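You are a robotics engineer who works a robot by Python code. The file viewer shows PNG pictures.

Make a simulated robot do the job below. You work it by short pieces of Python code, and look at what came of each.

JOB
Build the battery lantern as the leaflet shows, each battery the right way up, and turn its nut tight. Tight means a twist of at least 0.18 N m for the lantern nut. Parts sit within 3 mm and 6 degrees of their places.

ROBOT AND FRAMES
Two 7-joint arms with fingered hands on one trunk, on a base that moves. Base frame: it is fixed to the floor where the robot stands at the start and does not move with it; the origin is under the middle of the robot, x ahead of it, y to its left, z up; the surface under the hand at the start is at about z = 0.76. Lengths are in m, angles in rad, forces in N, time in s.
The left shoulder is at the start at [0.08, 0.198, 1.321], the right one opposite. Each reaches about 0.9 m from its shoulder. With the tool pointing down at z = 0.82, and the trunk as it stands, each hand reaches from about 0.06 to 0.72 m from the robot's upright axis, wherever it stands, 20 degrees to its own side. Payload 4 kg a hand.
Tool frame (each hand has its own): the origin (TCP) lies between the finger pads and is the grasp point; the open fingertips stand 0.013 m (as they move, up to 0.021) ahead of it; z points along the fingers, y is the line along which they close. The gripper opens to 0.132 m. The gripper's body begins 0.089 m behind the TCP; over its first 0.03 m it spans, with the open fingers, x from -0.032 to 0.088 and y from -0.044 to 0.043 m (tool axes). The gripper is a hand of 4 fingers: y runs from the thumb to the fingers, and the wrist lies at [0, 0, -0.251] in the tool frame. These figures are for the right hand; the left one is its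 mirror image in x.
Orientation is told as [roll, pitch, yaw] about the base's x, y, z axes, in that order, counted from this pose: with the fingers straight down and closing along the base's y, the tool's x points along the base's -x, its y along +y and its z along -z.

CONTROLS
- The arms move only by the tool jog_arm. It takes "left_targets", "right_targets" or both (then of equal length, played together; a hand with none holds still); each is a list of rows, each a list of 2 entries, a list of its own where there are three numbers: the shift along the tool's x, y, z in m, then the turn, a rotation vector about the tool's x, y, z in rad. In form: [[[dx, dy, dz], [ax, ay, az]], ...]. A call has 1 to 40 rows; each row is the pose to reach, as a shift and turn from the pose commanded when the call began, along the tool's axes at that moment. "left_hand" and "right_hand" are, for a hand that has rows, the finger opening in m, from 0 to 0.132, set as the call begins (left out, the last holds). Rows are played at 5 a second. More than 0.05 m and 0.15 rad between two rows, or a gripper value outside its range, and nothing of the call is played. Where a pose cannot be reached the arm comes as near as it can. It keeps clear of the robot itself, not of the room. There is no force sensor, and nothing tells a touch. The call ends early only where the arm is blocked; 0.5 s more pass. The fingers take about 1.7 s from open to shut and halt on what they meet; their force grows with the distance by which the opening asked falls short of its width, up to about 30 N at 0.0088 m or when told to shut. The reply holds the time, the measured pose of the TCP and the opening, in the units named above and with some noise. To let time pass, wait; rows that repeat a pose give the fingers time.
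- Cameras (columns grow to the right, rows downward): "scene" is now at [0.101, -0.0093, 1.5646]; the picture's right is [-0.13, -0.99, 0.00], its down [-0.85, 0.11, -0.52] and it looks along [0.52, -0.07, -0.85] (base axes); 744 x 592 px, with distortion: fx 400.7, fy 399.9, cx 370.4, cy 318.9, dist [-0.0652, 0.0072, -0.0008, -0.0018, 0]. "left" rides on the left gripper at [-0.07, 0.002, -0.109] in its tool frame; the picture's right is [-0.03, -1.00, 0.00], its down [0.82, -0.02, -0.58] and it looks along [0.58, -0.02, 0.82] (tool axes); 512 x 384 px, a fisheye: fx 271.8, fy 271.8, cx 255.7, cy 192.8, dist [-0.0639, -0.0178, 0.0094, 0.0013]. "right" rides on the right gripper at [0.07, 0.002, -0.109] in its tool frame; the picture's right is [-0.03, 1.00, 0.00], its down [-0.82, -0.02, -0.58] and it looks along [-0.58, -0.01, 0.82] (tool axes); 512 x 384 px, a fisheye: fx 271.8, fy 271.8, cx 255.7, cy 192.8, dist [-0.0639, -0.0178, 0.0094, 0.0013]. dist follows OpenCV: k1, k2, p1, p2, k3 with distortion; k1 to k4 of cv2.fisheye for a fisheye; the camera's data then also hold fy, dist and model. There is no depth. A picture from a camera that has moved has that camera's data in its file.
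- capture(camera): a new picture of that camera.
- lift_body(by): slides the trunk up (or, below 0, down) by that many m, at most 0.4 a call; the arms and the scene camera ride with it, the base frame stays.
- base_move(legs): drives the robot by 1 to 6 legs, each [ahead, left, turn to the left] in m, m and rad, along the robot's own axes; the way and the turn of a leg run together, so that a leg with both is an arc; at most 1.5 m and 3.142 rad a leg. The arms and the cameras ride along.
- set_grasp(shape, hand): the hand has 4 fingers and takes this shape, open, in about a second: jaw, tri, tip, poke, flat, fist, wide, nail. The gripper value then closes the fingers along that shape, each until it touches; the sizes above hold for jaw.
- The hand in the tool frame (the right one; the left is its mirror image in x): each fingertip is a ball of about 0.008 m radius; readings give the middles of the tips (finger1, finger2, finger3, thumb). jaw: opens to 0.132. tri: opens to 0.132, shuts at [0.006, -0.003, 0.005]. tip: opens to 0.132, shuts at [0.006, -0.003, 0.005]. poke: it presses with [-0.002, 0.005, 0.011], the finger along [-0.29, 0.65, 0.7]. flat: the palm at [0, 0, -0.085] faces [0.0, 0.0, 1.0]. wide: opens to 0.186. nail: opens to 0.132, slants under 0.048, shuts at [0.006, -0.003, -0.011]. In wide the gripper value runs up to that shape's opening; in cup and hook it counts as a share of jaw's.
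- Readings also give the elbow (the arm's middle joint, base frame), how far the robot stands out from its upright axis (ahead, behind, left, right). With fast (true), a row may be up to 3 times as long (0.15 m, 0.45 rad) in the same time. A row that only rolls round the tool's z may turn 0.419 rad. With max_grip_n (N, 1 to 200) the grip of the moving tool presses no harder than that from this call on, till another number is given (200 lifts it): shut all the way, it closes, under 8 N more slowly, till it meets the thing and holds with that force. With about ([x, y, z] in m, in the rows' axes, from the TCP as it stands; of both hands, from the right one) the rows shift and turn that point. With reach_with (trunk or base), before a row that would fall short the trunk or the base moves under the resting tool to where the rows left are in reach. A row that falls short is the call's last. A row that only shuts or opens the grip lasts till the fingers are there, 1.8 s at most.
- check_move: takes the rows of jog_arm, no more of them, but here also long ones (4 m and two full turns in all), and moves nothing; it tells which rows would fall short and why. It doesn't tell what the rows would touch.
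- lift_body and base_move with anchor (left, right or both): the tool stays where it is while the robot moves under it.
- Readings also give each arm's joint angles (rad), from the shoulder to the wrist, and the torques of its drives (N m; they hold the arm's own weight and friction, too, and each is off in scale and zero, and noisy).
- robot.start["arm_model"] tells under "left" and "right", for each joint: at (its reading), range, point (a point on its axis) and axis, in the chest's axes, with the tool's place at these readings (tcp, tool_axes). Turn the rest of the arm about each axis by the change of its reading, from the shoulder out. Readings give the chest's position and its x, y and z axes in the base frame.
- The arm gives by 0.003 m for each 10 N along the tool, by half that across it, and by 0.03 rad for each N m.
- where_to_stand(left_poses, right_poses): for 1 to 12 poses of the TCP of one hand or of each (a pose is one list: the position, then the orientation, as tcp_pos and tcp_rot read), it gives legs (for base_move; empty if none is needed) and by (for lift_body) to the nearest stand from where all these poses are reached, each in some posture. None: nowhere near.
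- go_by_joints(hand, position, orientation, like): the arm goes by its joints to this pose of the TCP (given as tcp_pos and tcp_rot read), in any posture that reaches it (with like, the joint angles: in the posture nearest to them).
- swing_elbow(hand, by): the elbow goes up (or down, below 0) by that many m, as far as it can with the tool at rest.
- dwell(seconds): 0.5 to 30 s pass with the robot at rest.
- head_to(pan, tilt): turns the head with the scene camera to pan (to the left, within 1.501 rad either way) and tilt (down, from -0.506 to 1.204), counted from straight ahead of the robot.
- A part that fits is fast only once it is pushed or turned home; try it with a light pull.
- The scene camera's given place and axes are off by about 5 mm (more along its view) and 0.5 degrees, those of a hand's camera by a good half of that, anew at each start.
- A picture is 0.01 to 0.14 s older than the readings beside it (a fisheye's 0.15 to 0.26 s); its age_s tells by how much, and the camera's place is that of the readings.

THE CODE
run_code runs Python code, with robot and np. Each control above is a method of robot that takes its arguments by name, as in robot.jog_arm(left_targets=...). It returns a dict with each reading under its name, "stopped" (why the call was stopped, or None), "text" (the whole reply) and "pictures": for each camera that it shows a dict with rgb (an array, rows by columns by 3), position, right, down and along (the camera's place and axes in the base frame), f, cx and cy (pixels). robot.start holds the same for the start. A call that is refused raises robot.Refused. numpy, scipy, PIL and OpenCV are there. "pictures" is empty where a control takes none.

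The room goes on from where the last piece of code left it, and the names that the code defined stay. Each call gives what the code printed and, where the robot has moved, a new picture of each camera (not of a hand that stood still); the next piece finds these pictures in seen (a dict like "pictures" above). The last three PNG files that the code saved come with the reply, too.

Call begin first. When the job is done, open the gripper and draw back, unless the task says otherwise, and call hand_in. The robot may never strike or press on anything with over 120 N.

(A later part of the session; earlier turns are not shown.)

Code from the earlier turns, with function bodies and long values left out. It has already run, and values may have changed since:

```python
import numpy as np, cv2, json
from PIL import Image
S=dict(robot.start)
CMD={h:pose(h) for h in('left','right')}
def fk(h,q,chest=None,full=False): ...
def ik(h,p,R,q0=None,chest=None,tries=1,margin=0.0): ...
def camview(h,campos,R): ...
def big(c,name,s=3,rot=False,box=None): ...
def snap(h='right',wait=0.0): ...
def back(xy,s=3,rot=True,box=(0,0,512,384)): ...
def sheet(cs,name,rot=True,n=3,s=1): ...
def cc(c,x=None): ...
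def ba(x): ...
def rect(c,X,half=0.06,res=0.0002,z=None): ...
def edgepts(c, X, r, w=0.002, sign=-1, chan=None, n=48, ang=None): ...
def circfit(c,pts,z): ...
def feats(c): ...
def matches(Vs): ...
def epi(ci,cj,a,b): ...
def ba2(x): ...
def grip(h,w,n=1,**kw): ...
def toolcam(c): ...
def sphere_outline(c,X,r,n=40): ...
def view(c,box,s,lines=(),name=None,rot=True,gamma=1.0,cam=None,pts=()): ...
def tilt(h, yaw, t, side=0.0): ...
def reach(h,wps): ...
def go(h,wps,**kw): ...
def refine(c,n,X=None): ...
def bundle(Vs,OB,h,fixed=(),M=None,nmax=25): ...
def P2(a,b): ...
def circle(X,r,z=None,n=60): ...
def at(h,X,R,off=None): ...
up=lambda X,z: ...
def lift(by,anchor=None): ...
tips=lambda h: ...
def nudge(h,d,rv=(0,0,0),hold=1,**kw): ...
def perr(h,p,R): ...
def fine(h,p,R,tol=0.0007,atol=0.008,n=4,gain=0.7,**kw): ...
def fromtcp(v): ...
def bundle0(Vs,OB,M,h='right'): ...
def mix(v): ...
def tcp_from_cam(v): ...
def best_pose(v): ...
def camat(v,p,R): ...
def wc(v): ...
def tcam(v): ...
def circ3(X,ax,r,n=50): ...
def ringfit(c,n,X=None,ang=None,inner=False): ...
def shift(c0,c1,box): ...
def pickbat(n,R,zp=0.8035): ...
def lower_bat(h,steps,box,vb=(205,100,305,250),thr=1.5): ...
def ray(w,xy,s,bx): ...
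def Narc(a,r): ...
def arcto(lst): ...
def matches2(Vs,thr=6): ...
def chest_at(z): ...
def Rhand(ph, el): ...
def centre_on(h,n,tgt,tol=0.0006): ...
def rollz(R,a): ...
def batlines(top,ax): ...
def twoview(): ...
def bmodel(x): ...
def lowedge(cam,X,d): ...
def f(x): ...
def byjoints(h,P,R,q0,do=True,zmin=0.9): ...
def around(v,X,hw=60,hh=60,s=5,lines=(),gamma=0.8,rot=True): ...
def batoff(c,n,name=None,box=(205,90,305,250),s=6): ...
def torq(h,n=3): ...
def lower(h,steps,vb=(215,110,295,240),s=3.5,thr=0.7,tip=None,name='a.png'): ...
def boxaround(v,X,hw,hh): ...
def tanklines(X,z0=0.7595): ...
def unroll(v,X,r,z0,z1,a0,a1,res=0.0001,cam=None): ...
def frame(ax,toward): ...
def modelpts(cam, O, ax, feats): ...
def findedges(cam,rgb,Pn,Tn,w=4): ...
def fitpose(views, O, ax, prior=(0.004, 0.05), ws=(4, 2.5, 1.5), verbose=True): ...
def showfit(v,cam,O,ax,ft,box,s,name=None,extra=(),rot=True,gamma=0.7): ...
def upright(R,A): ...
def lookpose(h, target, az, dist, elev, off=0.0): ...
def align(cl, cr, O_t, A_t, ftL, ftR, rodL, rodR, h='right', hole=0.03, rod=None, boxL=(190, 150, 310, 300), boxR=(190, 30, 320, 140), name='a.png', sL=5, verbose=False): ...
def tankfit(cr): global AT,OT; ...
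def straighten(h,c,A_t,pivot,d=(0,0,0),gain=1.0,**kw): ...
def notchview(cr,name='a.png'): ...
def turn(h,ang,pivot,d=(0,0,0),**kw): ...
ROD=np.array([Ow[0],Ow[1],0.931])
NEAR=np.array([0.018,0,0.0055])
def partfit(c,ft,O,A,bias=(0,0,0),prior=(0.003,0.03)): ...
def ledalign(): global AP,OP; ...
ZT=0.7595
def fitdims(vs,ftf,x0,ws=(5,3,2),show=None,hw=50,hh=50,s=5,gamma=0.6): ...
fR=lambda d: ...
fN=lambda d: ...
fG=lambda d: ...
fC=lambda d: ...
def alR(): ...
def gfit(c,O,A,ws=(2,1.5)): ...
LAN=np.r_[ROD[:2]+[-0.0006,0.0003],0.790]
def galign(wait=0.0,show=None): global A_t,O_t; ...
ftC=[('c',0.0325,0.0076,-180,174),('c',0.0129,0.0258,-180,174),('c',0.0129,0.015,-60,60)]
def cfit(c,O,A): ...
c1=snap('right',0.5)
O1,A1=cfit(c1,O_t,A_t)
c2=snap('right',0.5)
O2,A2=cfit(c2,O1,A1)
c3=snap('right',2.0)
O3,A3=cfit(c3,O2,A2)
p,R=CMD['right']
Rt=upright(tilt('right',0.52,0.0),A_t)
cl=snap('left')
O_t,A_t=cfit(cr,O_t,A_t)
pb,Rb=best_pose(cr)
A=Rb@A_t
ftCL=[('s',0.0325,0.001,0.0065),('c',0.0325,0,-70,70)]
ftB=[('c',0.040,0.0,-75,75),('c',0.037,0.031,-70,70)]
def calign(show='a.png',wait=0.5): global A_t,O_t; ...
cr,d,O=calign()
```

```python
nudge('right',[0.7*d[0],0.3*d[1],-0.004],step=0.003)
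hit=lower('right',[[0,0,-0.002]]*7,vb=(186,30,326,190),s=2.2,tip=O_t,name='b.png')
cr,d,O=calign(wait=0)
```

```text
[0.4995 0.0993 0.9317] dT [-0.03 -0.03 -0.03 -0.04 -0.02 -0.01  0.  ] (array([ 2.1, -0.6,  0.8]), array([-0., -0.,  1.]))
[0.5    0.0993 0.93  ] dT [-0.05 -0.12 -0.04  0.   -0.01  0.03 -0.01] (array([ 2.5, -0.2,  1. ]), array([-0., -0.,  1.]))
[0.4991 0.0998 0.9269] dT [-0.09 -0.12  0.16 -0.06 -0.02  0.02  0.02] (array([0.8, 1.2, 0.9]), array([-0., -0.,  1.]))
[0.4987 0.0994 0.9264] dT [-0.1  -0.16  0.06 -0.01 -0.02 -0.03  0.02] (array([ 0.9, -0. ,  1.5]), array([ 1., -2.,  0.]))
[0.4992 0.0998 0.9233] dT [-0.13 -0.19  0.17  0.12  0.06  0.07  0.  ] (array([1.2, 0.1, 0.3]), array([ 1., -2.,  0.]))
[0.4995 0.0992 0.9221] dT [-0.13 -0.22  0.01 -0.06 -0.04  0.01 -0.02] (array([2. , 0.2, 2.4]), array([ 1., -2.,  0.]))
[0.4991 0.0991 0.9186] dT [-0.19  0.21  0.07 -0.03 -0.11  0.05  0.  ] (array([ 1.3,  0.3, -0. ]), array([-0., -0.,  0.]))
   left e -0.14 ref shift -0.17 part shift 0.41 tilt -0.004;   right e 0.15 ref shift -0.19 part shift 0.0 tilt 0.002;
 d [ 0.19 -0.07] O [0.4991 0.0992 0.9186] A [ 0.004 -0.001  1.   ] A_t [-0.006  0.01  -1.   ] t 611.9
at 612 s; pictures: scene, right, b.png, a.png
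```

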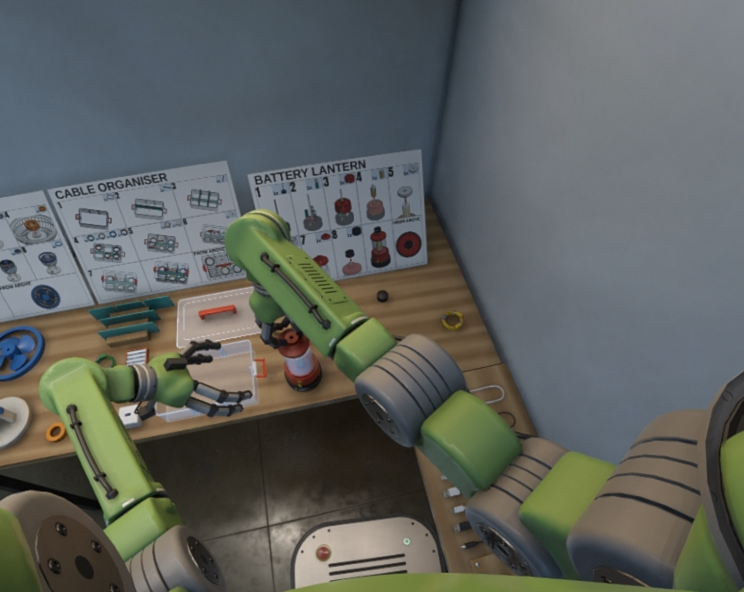

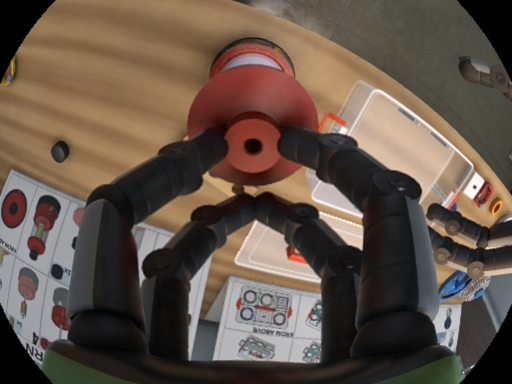

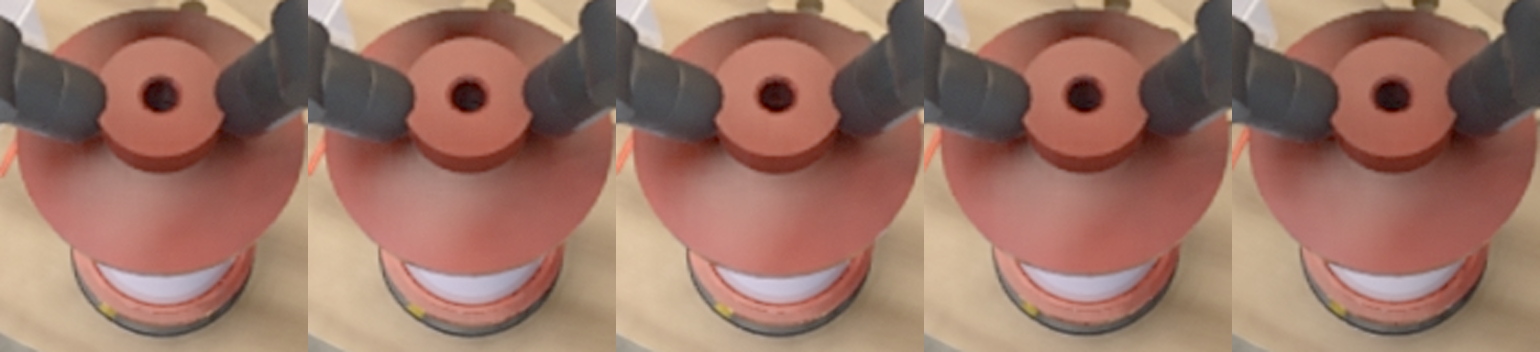

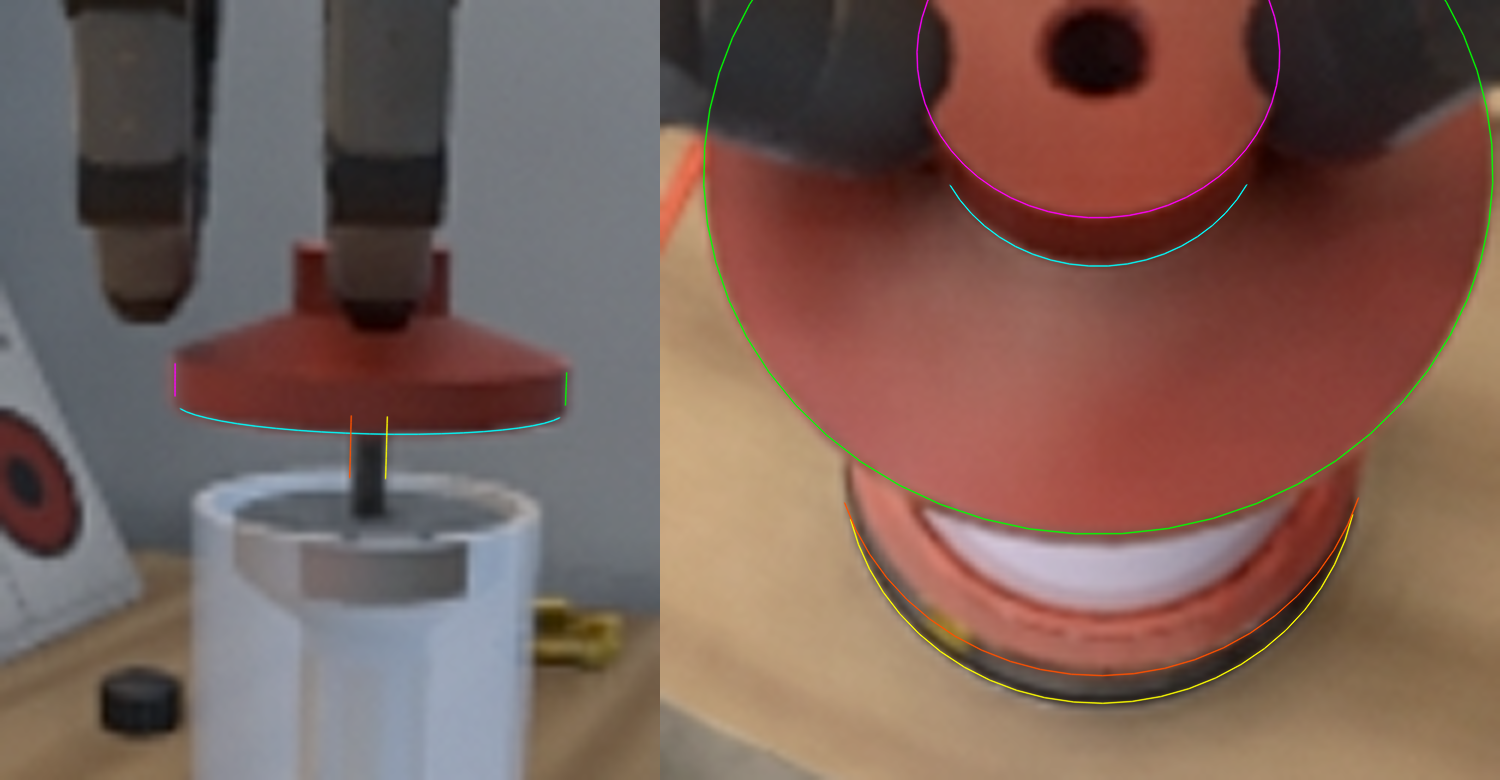

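```python
hit=lower('right',[[0,0,-0.004]]*3+[[0,0,-0.0015]]*9,vb=(186,30,326,190),s=2.2,tip=O_t,name='b.png')
cr=snap('right'); cl=snap('left'); O_t,A_t=cfit(cr,O_t,A_t)
pb,Rb=best_pose(cr); O=pb+Rb@O_t; A=Rb@A_t; print(O,A)
Image.fromarray(np.hstack([view(cl,(190,150,300,280),6,gamma=0.8),view(cr,(186,70,326,200),6,gamma=0.8)])).save('a.png')
```

```text
[0.4991 0.0991 0.9156] dT [ 0.04 -0.05 -0.05 -0.09 -0.   -0.02 -0.  ] (array([ 1.8, -1.4,  0.4]), array([ 1., -2.,  0.]))
[0.4984 0.1006 0.912 ] dT [-0.14  0.22  0.06 -0.02  0.15  0.08 -0.02] (array([0.7, 1.4, 1.2]), array([ 1., -2.,  0.]))
[0.4994 0.0996 0.9078] dT [-0.05  0.36  0.15 -0.02  0.04  0.12 -0.02] (array([ 1.6, -0.3,  0.9]), array([ 1., -2.,  0.]))
[0.5    0.0992 0.906 ] dT [-0.04  0.46 -0.17 -0.02  0.01  0.08 -0.02] (array([ 3. , -0.8,  1. ]), array([ 1., -2.,  0.]))
[0.4985 0.0999 0.9053] dT [-0.04  0.07 -0.1  -0.01  0.08  0.1  -0.  ] (array([0.6, 1. , 1.2]), array([ 1., -2.,  0.]))
[0.4986 0.1004 0.9027] dT [-0.08  0.14 -0.09  0.05  0.16  0.12  0.01] (array([1.6, 0.6, 0.5]), array([ 1., -2.,  0.]))
[0.4989 0.1001 0.9017] dT [-0.3   0.14  0.03  0.01  0.22  0.12 -0.  ] (array([1.2, 0.1, 0.9]), array([ 1., -2.,  0.]))
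[0.4992 0.1001 0.9002] dT [-0.21  0.21  0.    0.07  0.18  0.14 -0.  ] (array([ 1.5, -0.1,  0.4]), array([ 1., -2.,  0.]))
[0.4981 0.1002 0.8984] dT [-0.24  0.3   0.01  0.11  0.2   0.14 -0.02] (array([0.6, 1.2, 0.8]), array([ 1., -2.,  0.]))
[0.4983 0.0996 0.8965] dT [-0.13 -0.1  -0.3  -0.1   0.14  0.15 -0.  ] (array([-0., -0.,  1.]), array([-0., -0.,  0.]))
[0.4984 0.0998 0.8962] dT [-0.05 -1.02 -1.21 -0.59  0.1   0.22 -0.  ] (array([0.1, 0.2, 2.2]), array([-0., -0.,  0.]))
CONTACT
res [(0, 47, -0.01), (1, 50, -0.08), (2, 20, -0.25)] mad 0.18
in hand [ 0.0182 -0.0001  0.0267] [-0.003  0.008 -1.   ] boss [0.0181 0.     0.0052]
[0.49856215 0.09939567 0.89665834] [ 0.00195545 -0.00307073  0.99999337]
at 625 s; pictures: scene, right, b.png, a.png
```

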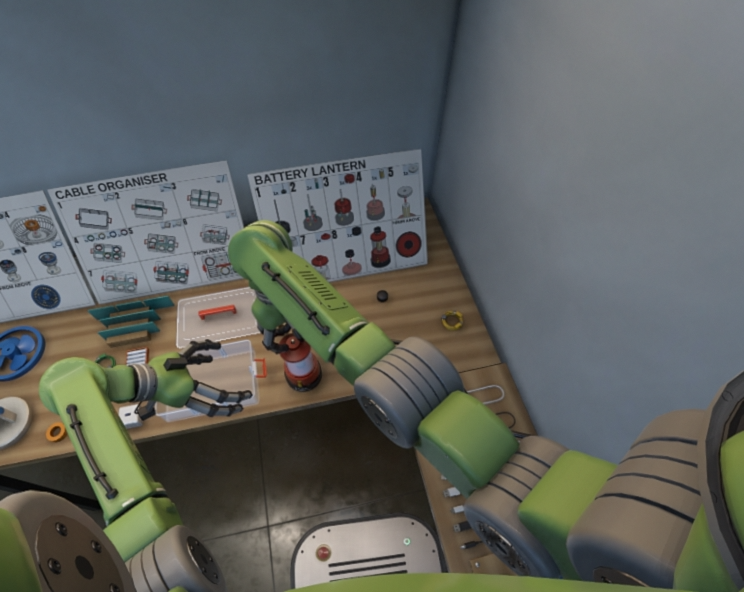

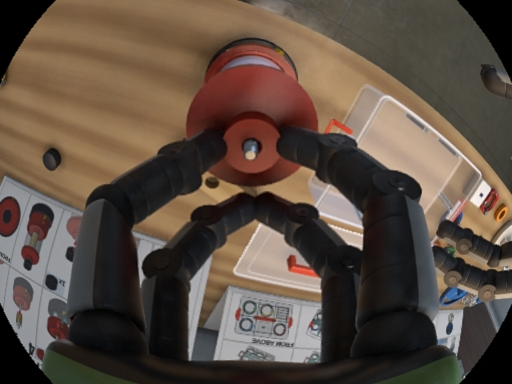

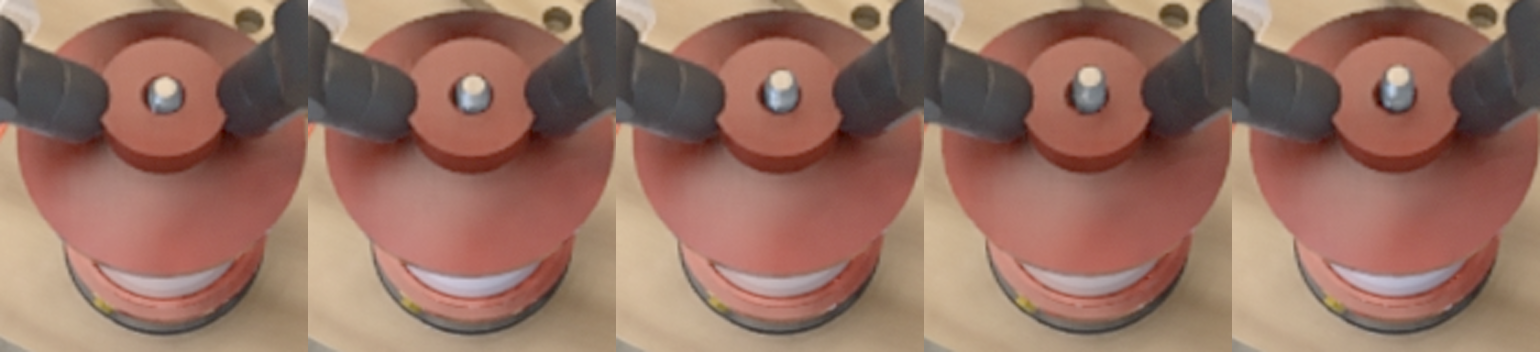

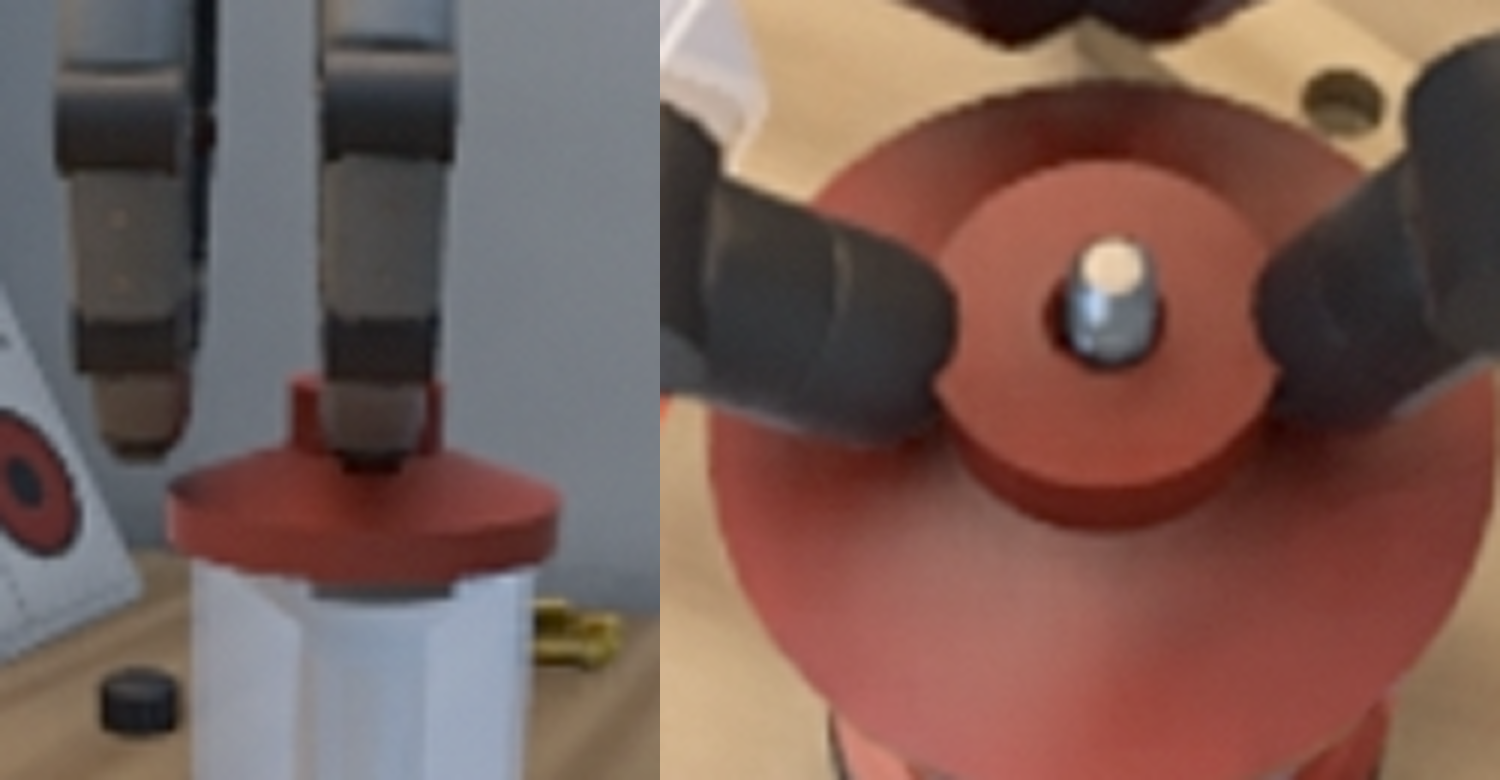

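```python
grip('right',0.05,3)
nudge('right',[0,0,0.04],step=0.015)
cr=snap('right',0.5); cl=snap('left')
ftCL2=[('s',0.0325,0.001,0.0065),('c',0.0325,0,-70,70),('s',0.0129,0.017,0.024),('c',0.0129,0.0258,120,240)]
Oc,Ac=fitpose([(wc(cr),cr['rgb'],ftC),(wc(cl),cl['rgb'],ftCL2)],[0.4986,0.0988,0.897],[0,0,1],prior=(0.002,0.02),ws=(2.5,1.5)); print(Oc,Ac)
rodm=[circle(np.r_[Oc[:2],0.931],0.002),circle(np.r_[Oc[:2],0.929],0.003)]
Image.fromarray(np.hstack([showfit(cl,wc(cl),Oc,Ac,ftCL2,(190,150,300,260),7,gamma=0.8,extra=rodm),showfit(cr,wc(cr),Oc,Ac,ftC,(196,60,316,170),7,gamma=0.8,extra=rodm)])).save('a.png')
```

```text
grip right 0.05 -> 0.0503 [[0.0174, 0.0333, 0.0046], [-0.0181, 0.0336, 0.0047], [-0.018, -0.0318, 0.0046], [0.0182, -0.0326, 0.0049]] None
res [(0, 56, 0.36), (1, 56, 0.02), (2, 18, -0.14)] mad 0.17
res [(0, 20, 0.53), (1, 23, 0.15), (2, 20, -0.36), (3, 15, -0.13)] mad 0.35
[0.49909867 0.09945082 0.89601536] [-0.01314352 -0.00218831  0.99991123]
at 628 s; pictures: scene, right, a.png
```

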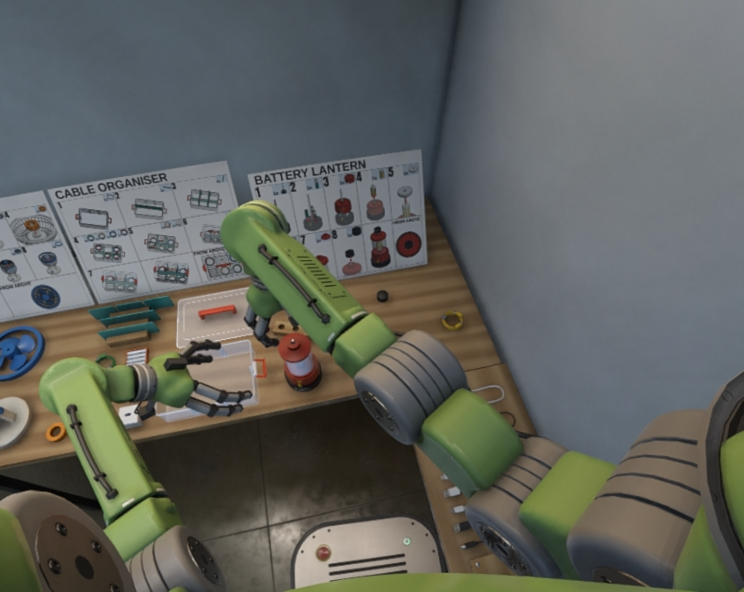

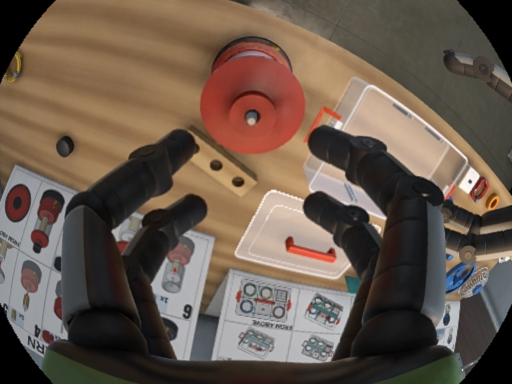

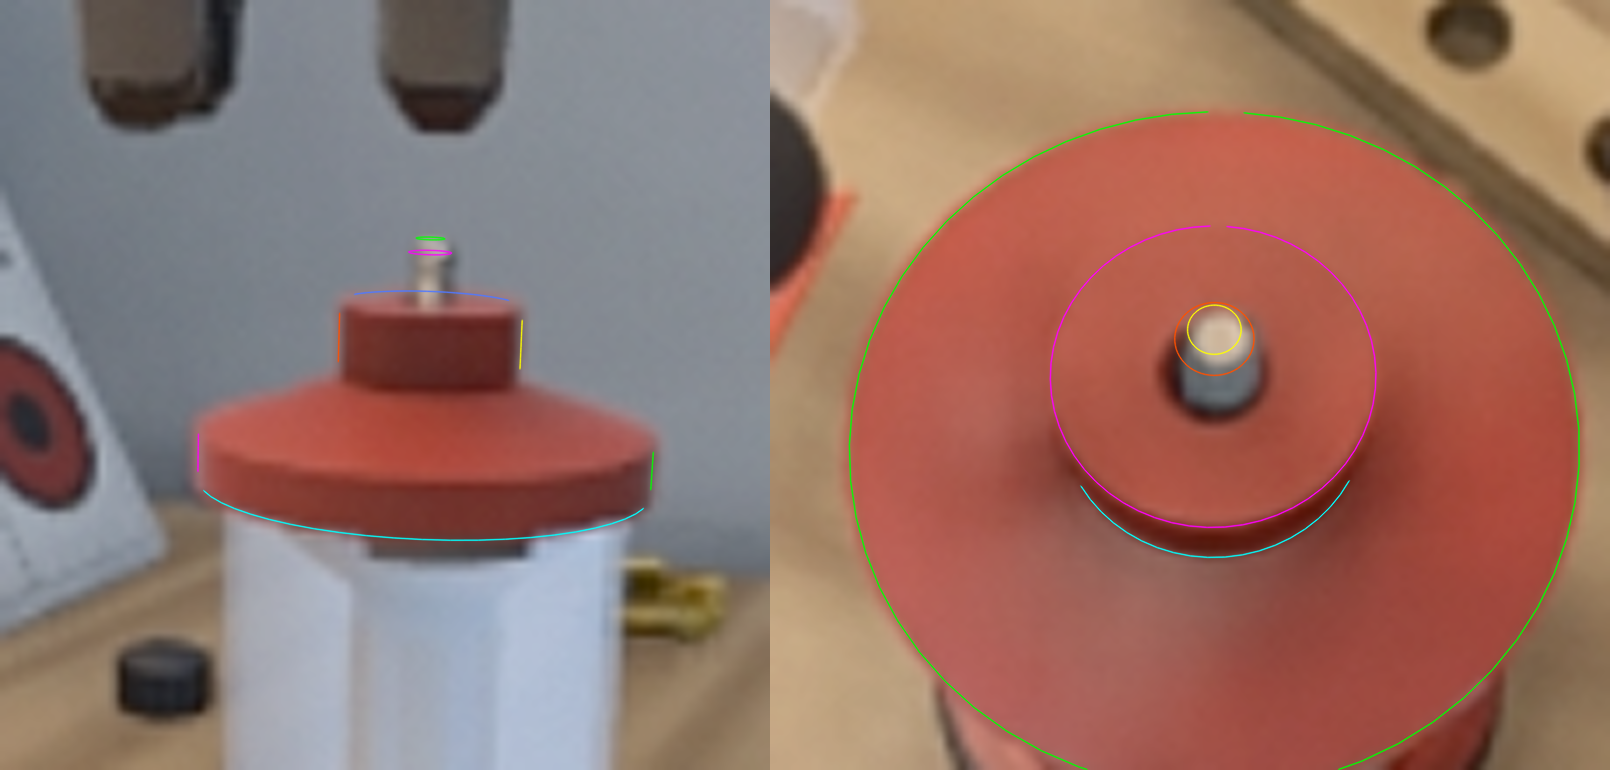

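```python
RODc=np.array([0.4989,0.0991,0.931])
Rn=tilt('right',0.2,0.48)
XN=np.array([0.697,-0.1126,ZT+0.009])
print(reach('right',[at('right',XN+[-0.03,0,0.1],Rn,NEAR),at('right',XN,Rn,NEAR)]))
go('right',[at('right',[0.55,0.0,0.98],tilt('right',0.4,0.2),NEAR),at('right',XN+[-0.04,0,0.09],Rn,NEAR)],hand=0.05)
n1=snap('right',0.5)
go('right',[at('right',XN+[0,0,0.03],Rn,NEAR)],step=0.02)
n2=snap('right',0.5)
fN2=lambda d:[('s',d[0],0.002,d[1]-0.002),('c',d[0],0,-70,70),('c',d[0],d[1],110,250)]
xN2,im=fitdims([n1,n2],fN2,np.array([0.697,-0.1126,0.014,0.014]),hw=40,hh=40,s=8,gamma=0.5)
Image.fromarray(im).save('a.png')
Image.fromarray(np.hstack([around(v,np.r_[xN2[:2],ZT+0.007],40,40,8,gamma=0.45) for v in (n1,n2)])).save('b.png')
```

```text
True
right pos [ 0.6726 -0.1083  0.8719] rot [ 0.004 -0.48   0.197] w 0.0503 q [-0.136, 0.124, 0.794, 0.648, 0.393, -1.278, -1.288] t 630.9
   err mm [2.4 1.6 0.2] ang 0.004
right pos [ 0.7104 -0.1081  0.8115] rot [ 0.002 -0.478  0.199] w 0.0503 q [-0.126, 0.492, 0.408, 0.412, 0.309, -0.974, -1.412] t 633.3
   err mm [ 0.2  1.8 -0.2] ang 0.003
[ 0.6985 -0.1122  0.0149  0.0143]
at 634 s; pictures: scene, right, a.png, b.png
```

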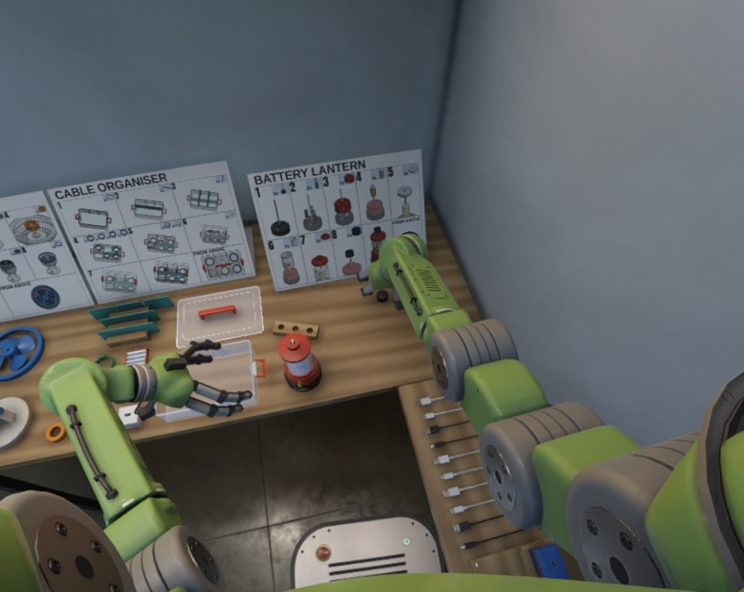

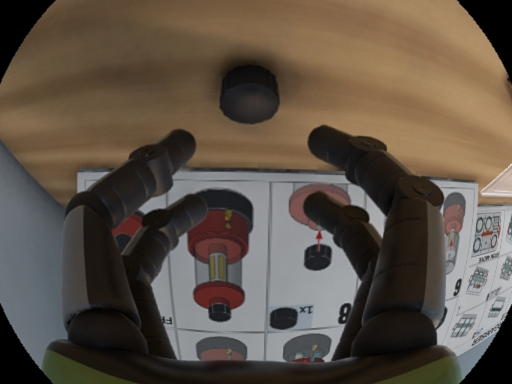

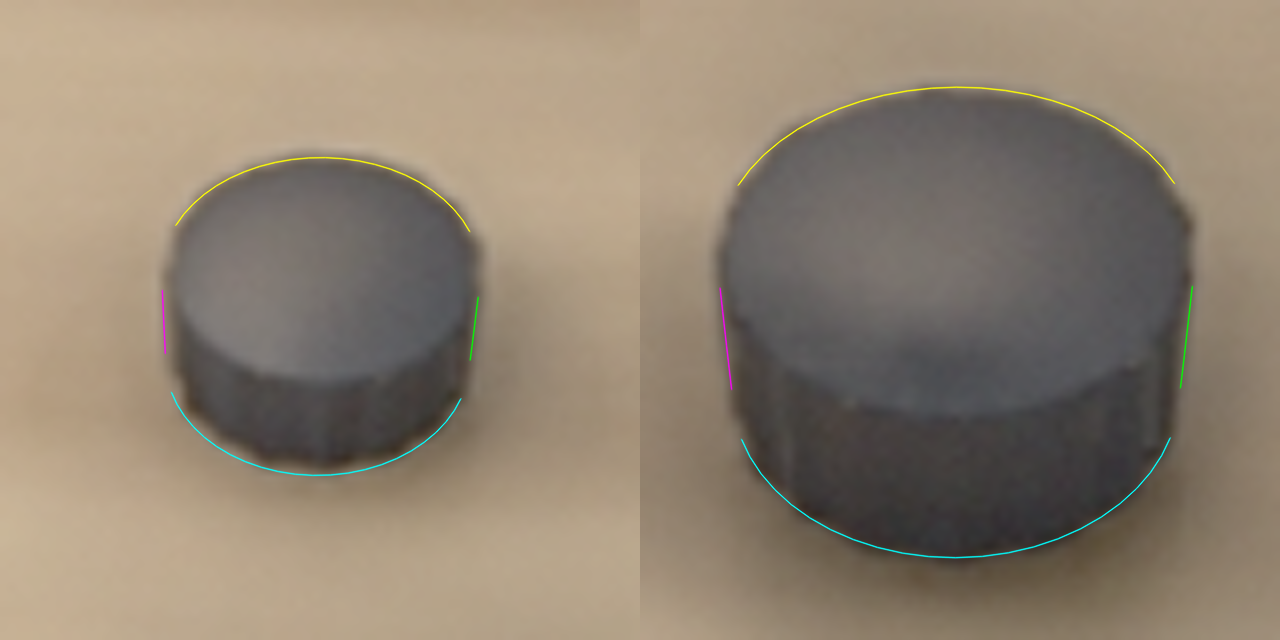

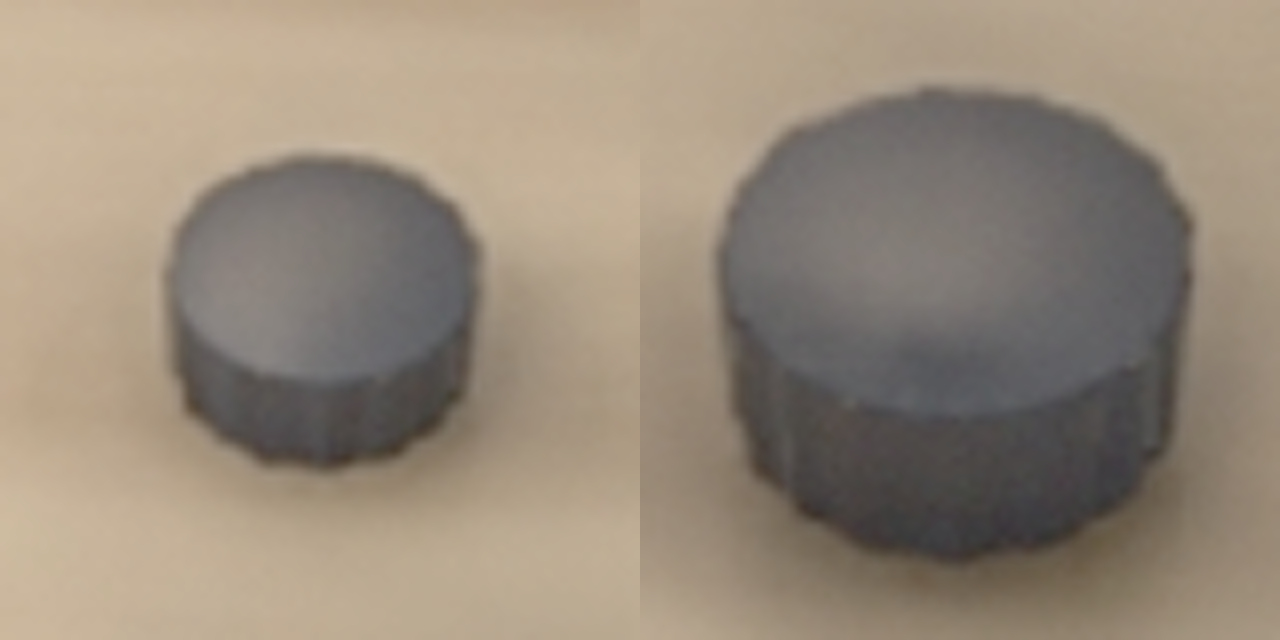

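```python
ftN=[('c',0.0145,0,-65,65),('c',0.0143,0.0143,105,255),('s',0.0145,0.002,0.012)]
pb,Rb=best_pose(n2)
On,An=fitpose([(wc(n2),n2['rgb'],ftN)],np.r_[xN2[:2],ZT],[0,0,1],prior=((0.003,0.003,0.0005),0.003),ws=(3,2,1.5)); print(On)
e=On+[0,0,0.0105]-(pb+Rb@NEAR); print(e)
nudge('right',e,step=0.008,hand=0.042)
def ncentre(On,h=0.0095,pt=None,tol=0.0005):
    pt=NEAR if pt is None else pt
    for it in range(5):
        c=snap('right',0.5); pb,Rb=best_pose(c)
        O,A=fitpose([(wc(c),c['rgb'],ftN)],On,[0,0,1.],prior=((0.002,0.002,0.0006),0.004),ws=(3,2,1.5),verbose=False)
        e=O+[0,0,h]-(pb+Rb@pt); print(O.round(4),e.round(4),(pb+Rb@pt).round(4))
        if np.linalg.norm(e[:2])<tol and abs(e[2])<0.0009: break
        if it<4: nudge('right',e*0.8)
    return c,Rb.T@(O-pb),Rb.T@A
c,O_t,A_t=ncentre(On)
showfit(c,tcam(c),O_t,A_t,ftN,(186,90,326,200),7,'a.png',gamma=0.5)
```

```text
res [(0, 21, -0.01), (1, 25, 0.09), (2, 20, 0.05)] mad 0.19
[ 0.69574412 -0.11258674  0.76241412]
[-0.00199691 -0.00126602 -0.02596394]
[ 0.6955 -0.1115  0.7619] [-0.0007 -0.0003 -0.0006] [ 0.6962 -0.1111  0.772 ]
[ 0.6958 -0.1124  0.7615] [ 0.0002  0.0001 -0.0006] [ 0.6956 -0.1125  0.7716]
at 637 s; pictures: scene, right, a.png
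```

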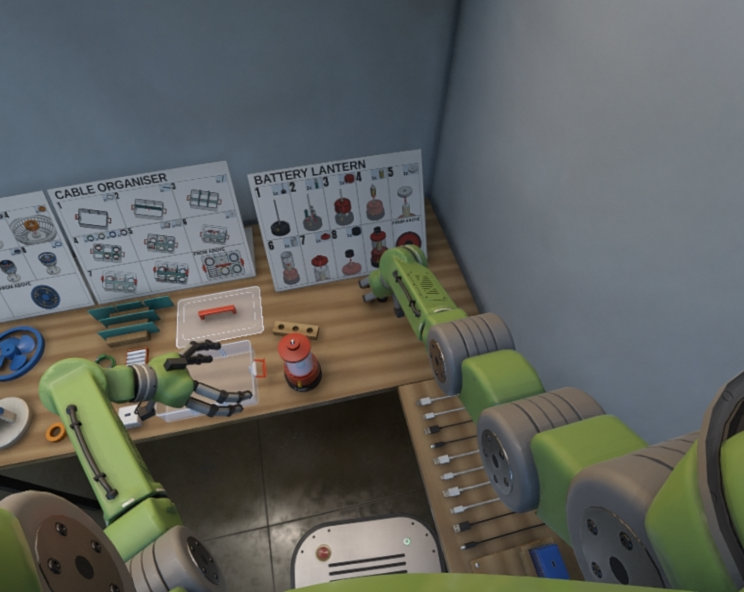

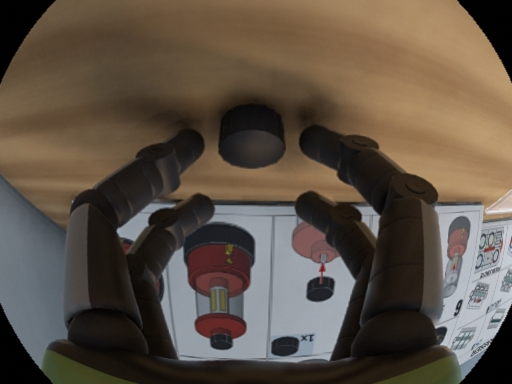

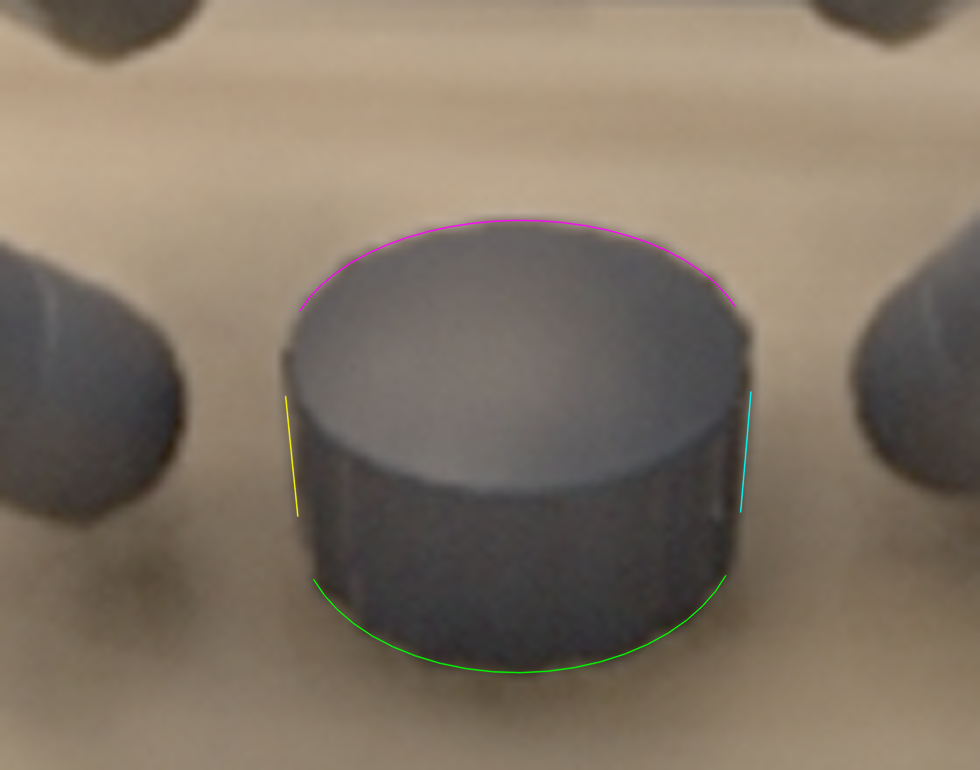

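```python
n3=c; Pn3=CMD['right']
nudge('right',[0,0,0.03],step=0.012)
Xn=np.array([0.697,-0.1124,ZT+0.007])
vs=[n1,n2,n3]
for yaw in (0.95,-0.35):
    R_=tilt('right',yaw,0.5); w=at('right',Xn+[-0.01,0,0.05],R_,NEAR)
    q,e=ik('right',*w,q0=np.array(S['right_joint angles'])); print(q.round(2),e, fk('right',q,full=True)[2].round(2)[3:6] if e<0.002 else None)
    if yaw>0 and reach('right',[w]):
        go('right',[w],quiet=True,hold=1); vs.append(snap('right',0.5))
fN3=lambda d:[('s',d[0],0.002,d[1]-0.002),('c',d[0],0,-65,65),('c',d[2],d[1],105,255),('c',d[2],d[1],-60,60)]
xN3,im=fitdims(vs,fN3,np.array([0.697,-0.1124,0.0147,0.0145,0.0144]),ws=(4,3,2),hw=40,hh=40,s=5,gamma=0.5)
Image.fromarray(im).save('a.png')
```

```text
Traceback (most recent call last):
  File "code135", line 7, in <module>
    q,e=ik('right',*w,q0=np.array(S['right_joint angles'])); print(q.round(2),e, fk('right',q,full=True)[2].round(2)[3:6] if e<0.002 else None)
                                                                                 ^^^^^^^^^^^^^^^^^^^^^^^^^^^^^^^^
AttributeError: 'list' object has no attribute 'round'. Did you mean: 'count'?
at 638 s; pictures: scene, right
```

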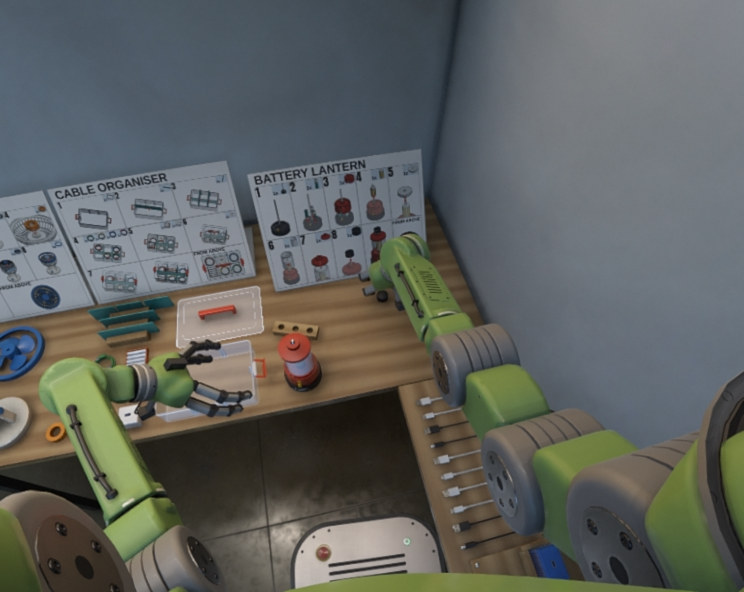

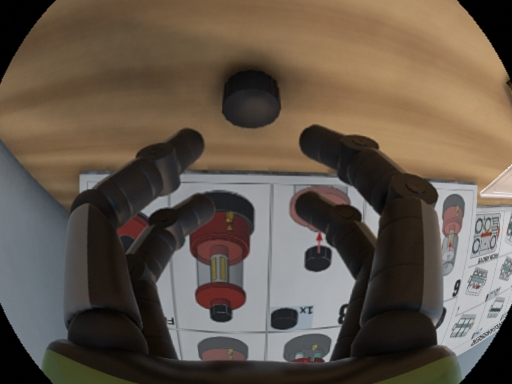

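```python
vs=[n1,n2,n3]
for yaw in (-0.55,0.85):
    R_=tilt('right',yaw,0.52); w=at('right',Xn+[-0.01,0,0.045],R_,NEAR)
    if reach('right',[w]):
        go('right',[w],quiet=True,hold=1); vs.append(snap('right',0.5))
fN3=lambda d:[('s',d[0],0.002,d[1]-0.002),('c',d[0],0,-65,65),('c',d[2],d[1],105,255),('c',d[2],d[1],-60,60)]
xN3,im=fitdims(vs,fN3,np.array([0.697,-0.1124,0.0147,0.0145,0.0144]),ws=(4,3,2),hw=40,hh=40,s=4,gamma=0.5)
Image.fromarray(im).save('a.png')
for v in vs:
    O,A=fitpose([(wc(v),v['rgb'],fN3(xN3[2:]))],np.r_[xN3[:2],ZT],[0,0,1.],prior=((0.002,0.002,0.002),0.002),ws=(2,1.5),verbose=False); print(O.round(4))
```

```text
[ 0.6978 -0.1122  0.0146  0.0154  0.0145]
[ 0.6989 -0.1124  0.7589]
[ 0.6976 -0.1123  0.7596]
[ 0.6981 -0.112   0.7589]
[ 0.699  -0.1135  0.7597]
[ 0.6982 -0.1115  0.7592]
at 644 s; pictures: scene, right, a.png
```

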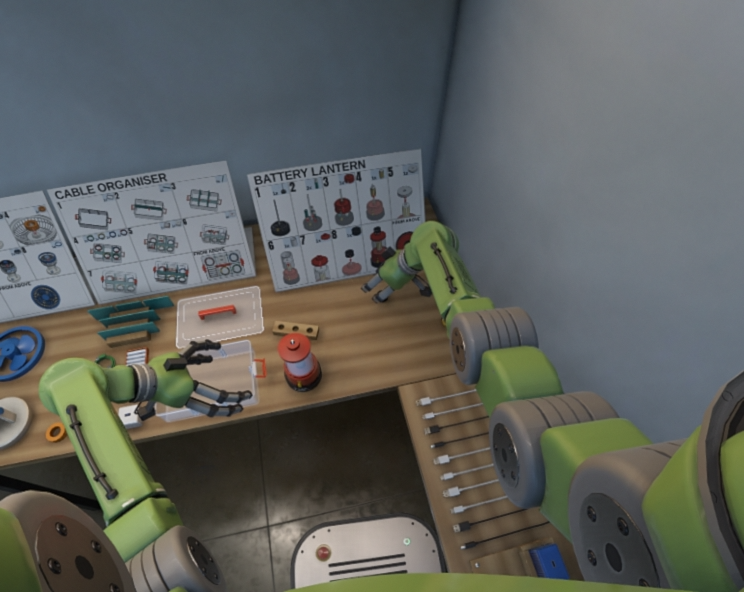

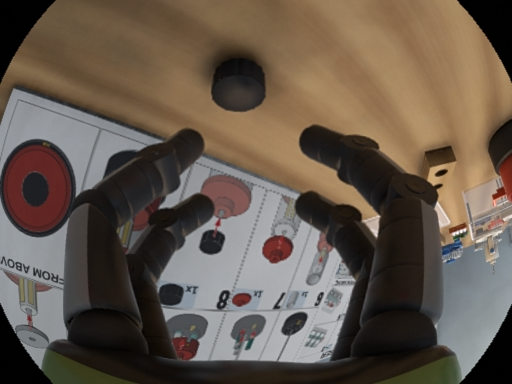

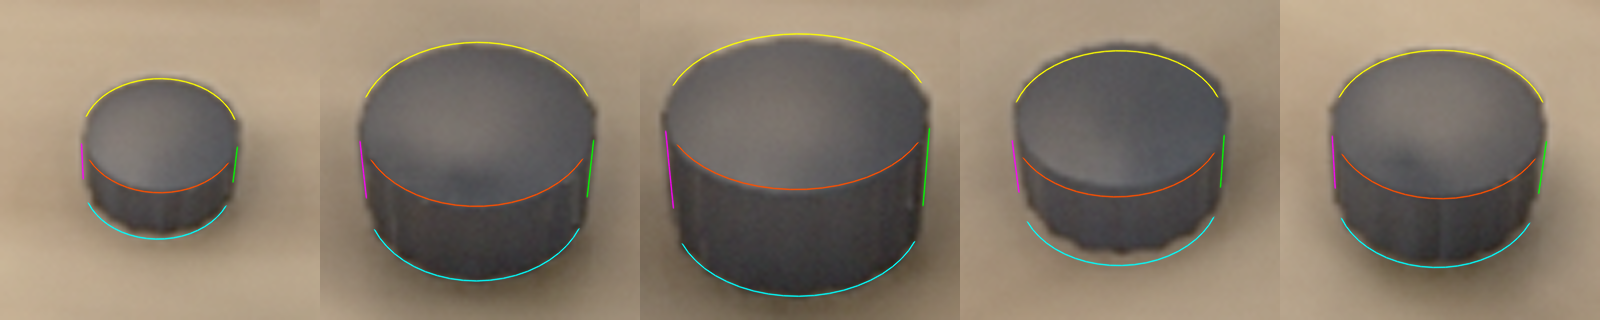

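```python
ftN=fN3(xN3[2:]); On=np.r_[0.6982,-0.1122,ZT]
go('right',[at('right',On+[0,0,0.04],Rn,NEAR)],quiet=True)
go('right',[at('right',On+[0,0,0.011],Rn,NEAR)],step=0.008,quiet=True,hold=1)
c,O_t,A_t=ncentre(On,h=0.0098)
def nfit(c,O,A,pr=(0.0015,0.03)):
    O_,A_=fitpose([(tcam(c),c['rgb'],ftN)],O,A,prior=pr,ws=(3,2,1.5),verbose=False); print('in hand',O_.round(4),A_.round(3),'mid',(O_+A_*0.0095).round(4)); return O_,A_
print(O_t,A_t)
grip('right',0.0,3,max_grip_n=9)
c1=snap('right',0.5); O1,A1=nfit(c1,O_t,A_t)
nudge('right',[0,0,0.006],step=0.004)
c2=snap('right',0.5); O2,A2=nfit(c2,O1,A1)
Image.fromarray(np.hstack([showfit(v,tcam(v),o,a,ftN,(196,90,316,200),4.3,gamma=0.5) for v,o,a in ((c,O_t,A_t),(c1,O1,A1),(c2,O2,A2))])).save('a.png')
```

```text
[ 0.6992 -0.1122  0.7594] [-0.0009 -0.0012 -0.0006] [ 0.7001 -0.111   0.7698]
[ 0.6984 -0.1122  0.7592] [-0.0009 -0.0004 -0.0005] [ 0.6992 -0.1118  0.7695]
[ 0.6979 -0.1123  0.7597] [-0.0001 -0.0001 -0.0006] [ 0.698  -0.1122  0.7701]
[ 2.29193570e-02 -5.97715121e-05  1.46188326e-02] [-4.65841981e-01 -7.45492602e-04 -8.84867613e-01]
grip right 0.0 -> 0.0153 [[0.0176, 0.0232, 0.0049], [-0.0177, 0.0071, 0.006], [-0.0181, -0.0066, 0.0063], [0.0179, -0.0212, 0.0049]] None
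in hand [0.0222 0.0011 0.0147] [-0.456 -0.004 -0.89 ] mid [0.0179 0.0011 0.0063]
in hand [0.0225 0.0013 0.0146] [-0.461 -0.016 -0.887] mid [0.0181 0.0011 0.0062]
at 653 s; pictures: scene, right, a.png
```

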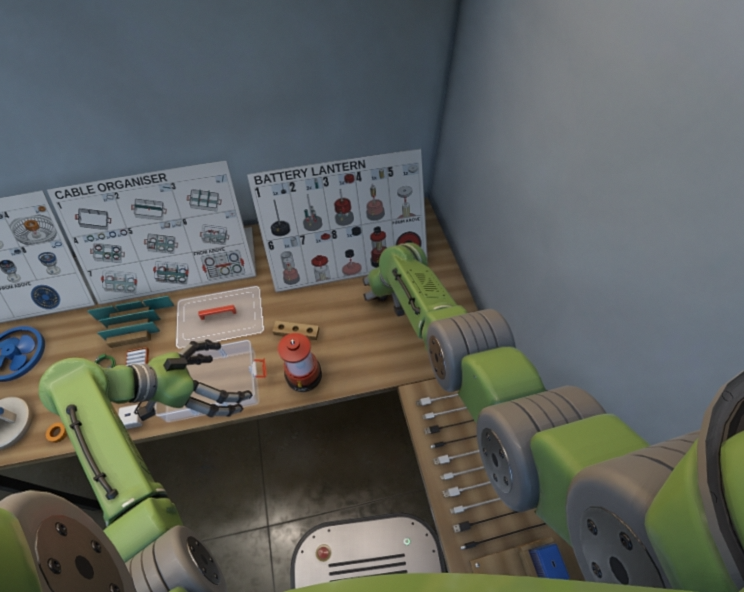

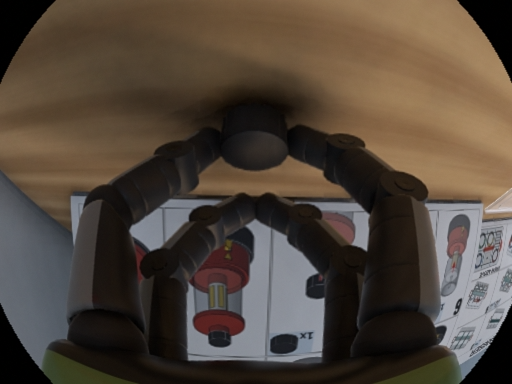

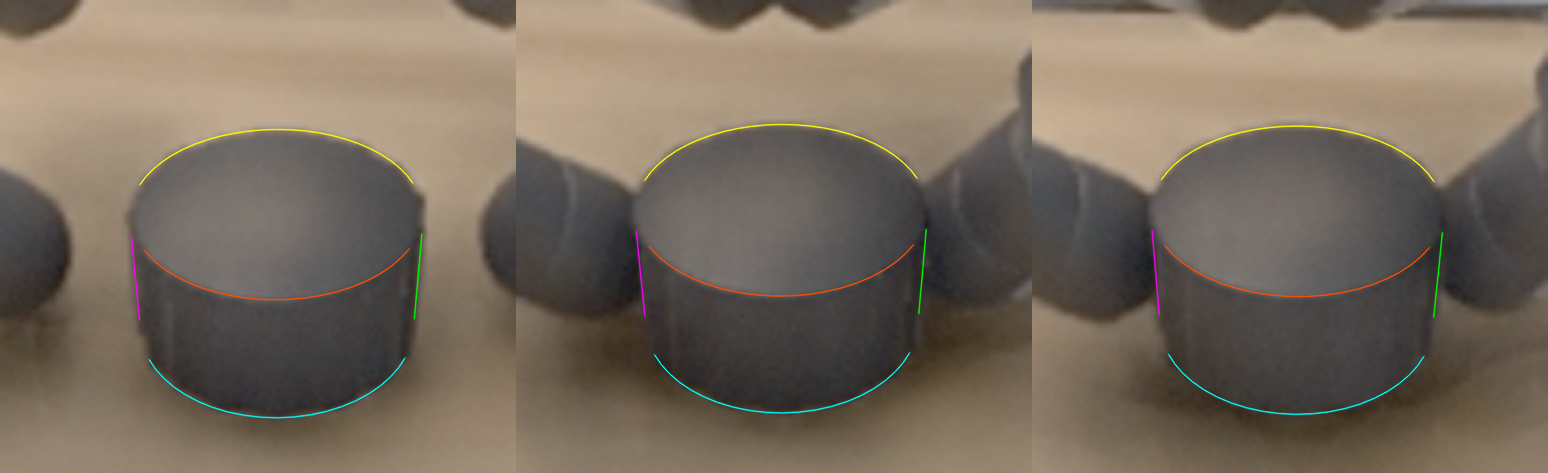

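```python
O_t,A_t=O2,A2
nudge('right',[-0.01,0,0.008],step=0.008)
nudge('right',[-0.135,0.05,0],step=0.02)
c=snap('right',0.5); O_t,A_t=nfit(c,O_t,A_t); pb,Rb=best_pose(c); O=pb+Rb@O_t; print(O,Rb@A_t)
nudge('right',[0,0,ZT+0.004-O[2]],step=0.004)
hit=lower('right',[[0,0,-0.0015]]*5,vb=(196,90,316,200),s=2.5,tip=O_t,name='b.png')
```

```text
in hand [0.0224 0.0011 0.0148] [-0.458 -0.003 -0.889] mid [0.0181 0.0011 0.0063]
[ 0.55326943 -0.06137667  0.77290976] [-0.00376009 -0.00286394  0.99998883]
[ 0.5537 -0.0619  0.763 ] dT [-0.04 -0.02  0.07  0.07 -0.    0.03  0.  ] (array([1.5, 0.5, 1.4]), array([-1., -0.,  8.]))
[ 0.5514 -0.0612  0.7617] dT [ 0.06  0.   -0.   -0.12 -0.    0.01  0.  ] (array([-1. ,  0.6,  1.2]), array([-1., -0.,  8.]))
[ 0.5521 -0.0615  0.7597] dT [ 0.01 -0.14 -0.17  0.   -0.05 -0.04  0.  ] (array([0.1, 0.9, 0.1]), array([-1., -0.,  8.]))
[ 0.5525 -0.062   0.7597] dT [ 0.08 -1.61 -1.25 -0.61  0.22 -0.2  -0.02] (array([1. , 0.3, 2.4]), array([-1., -0.,  8.]))
CONTACT
at 662 s; pictures: scene, right, b.png
```

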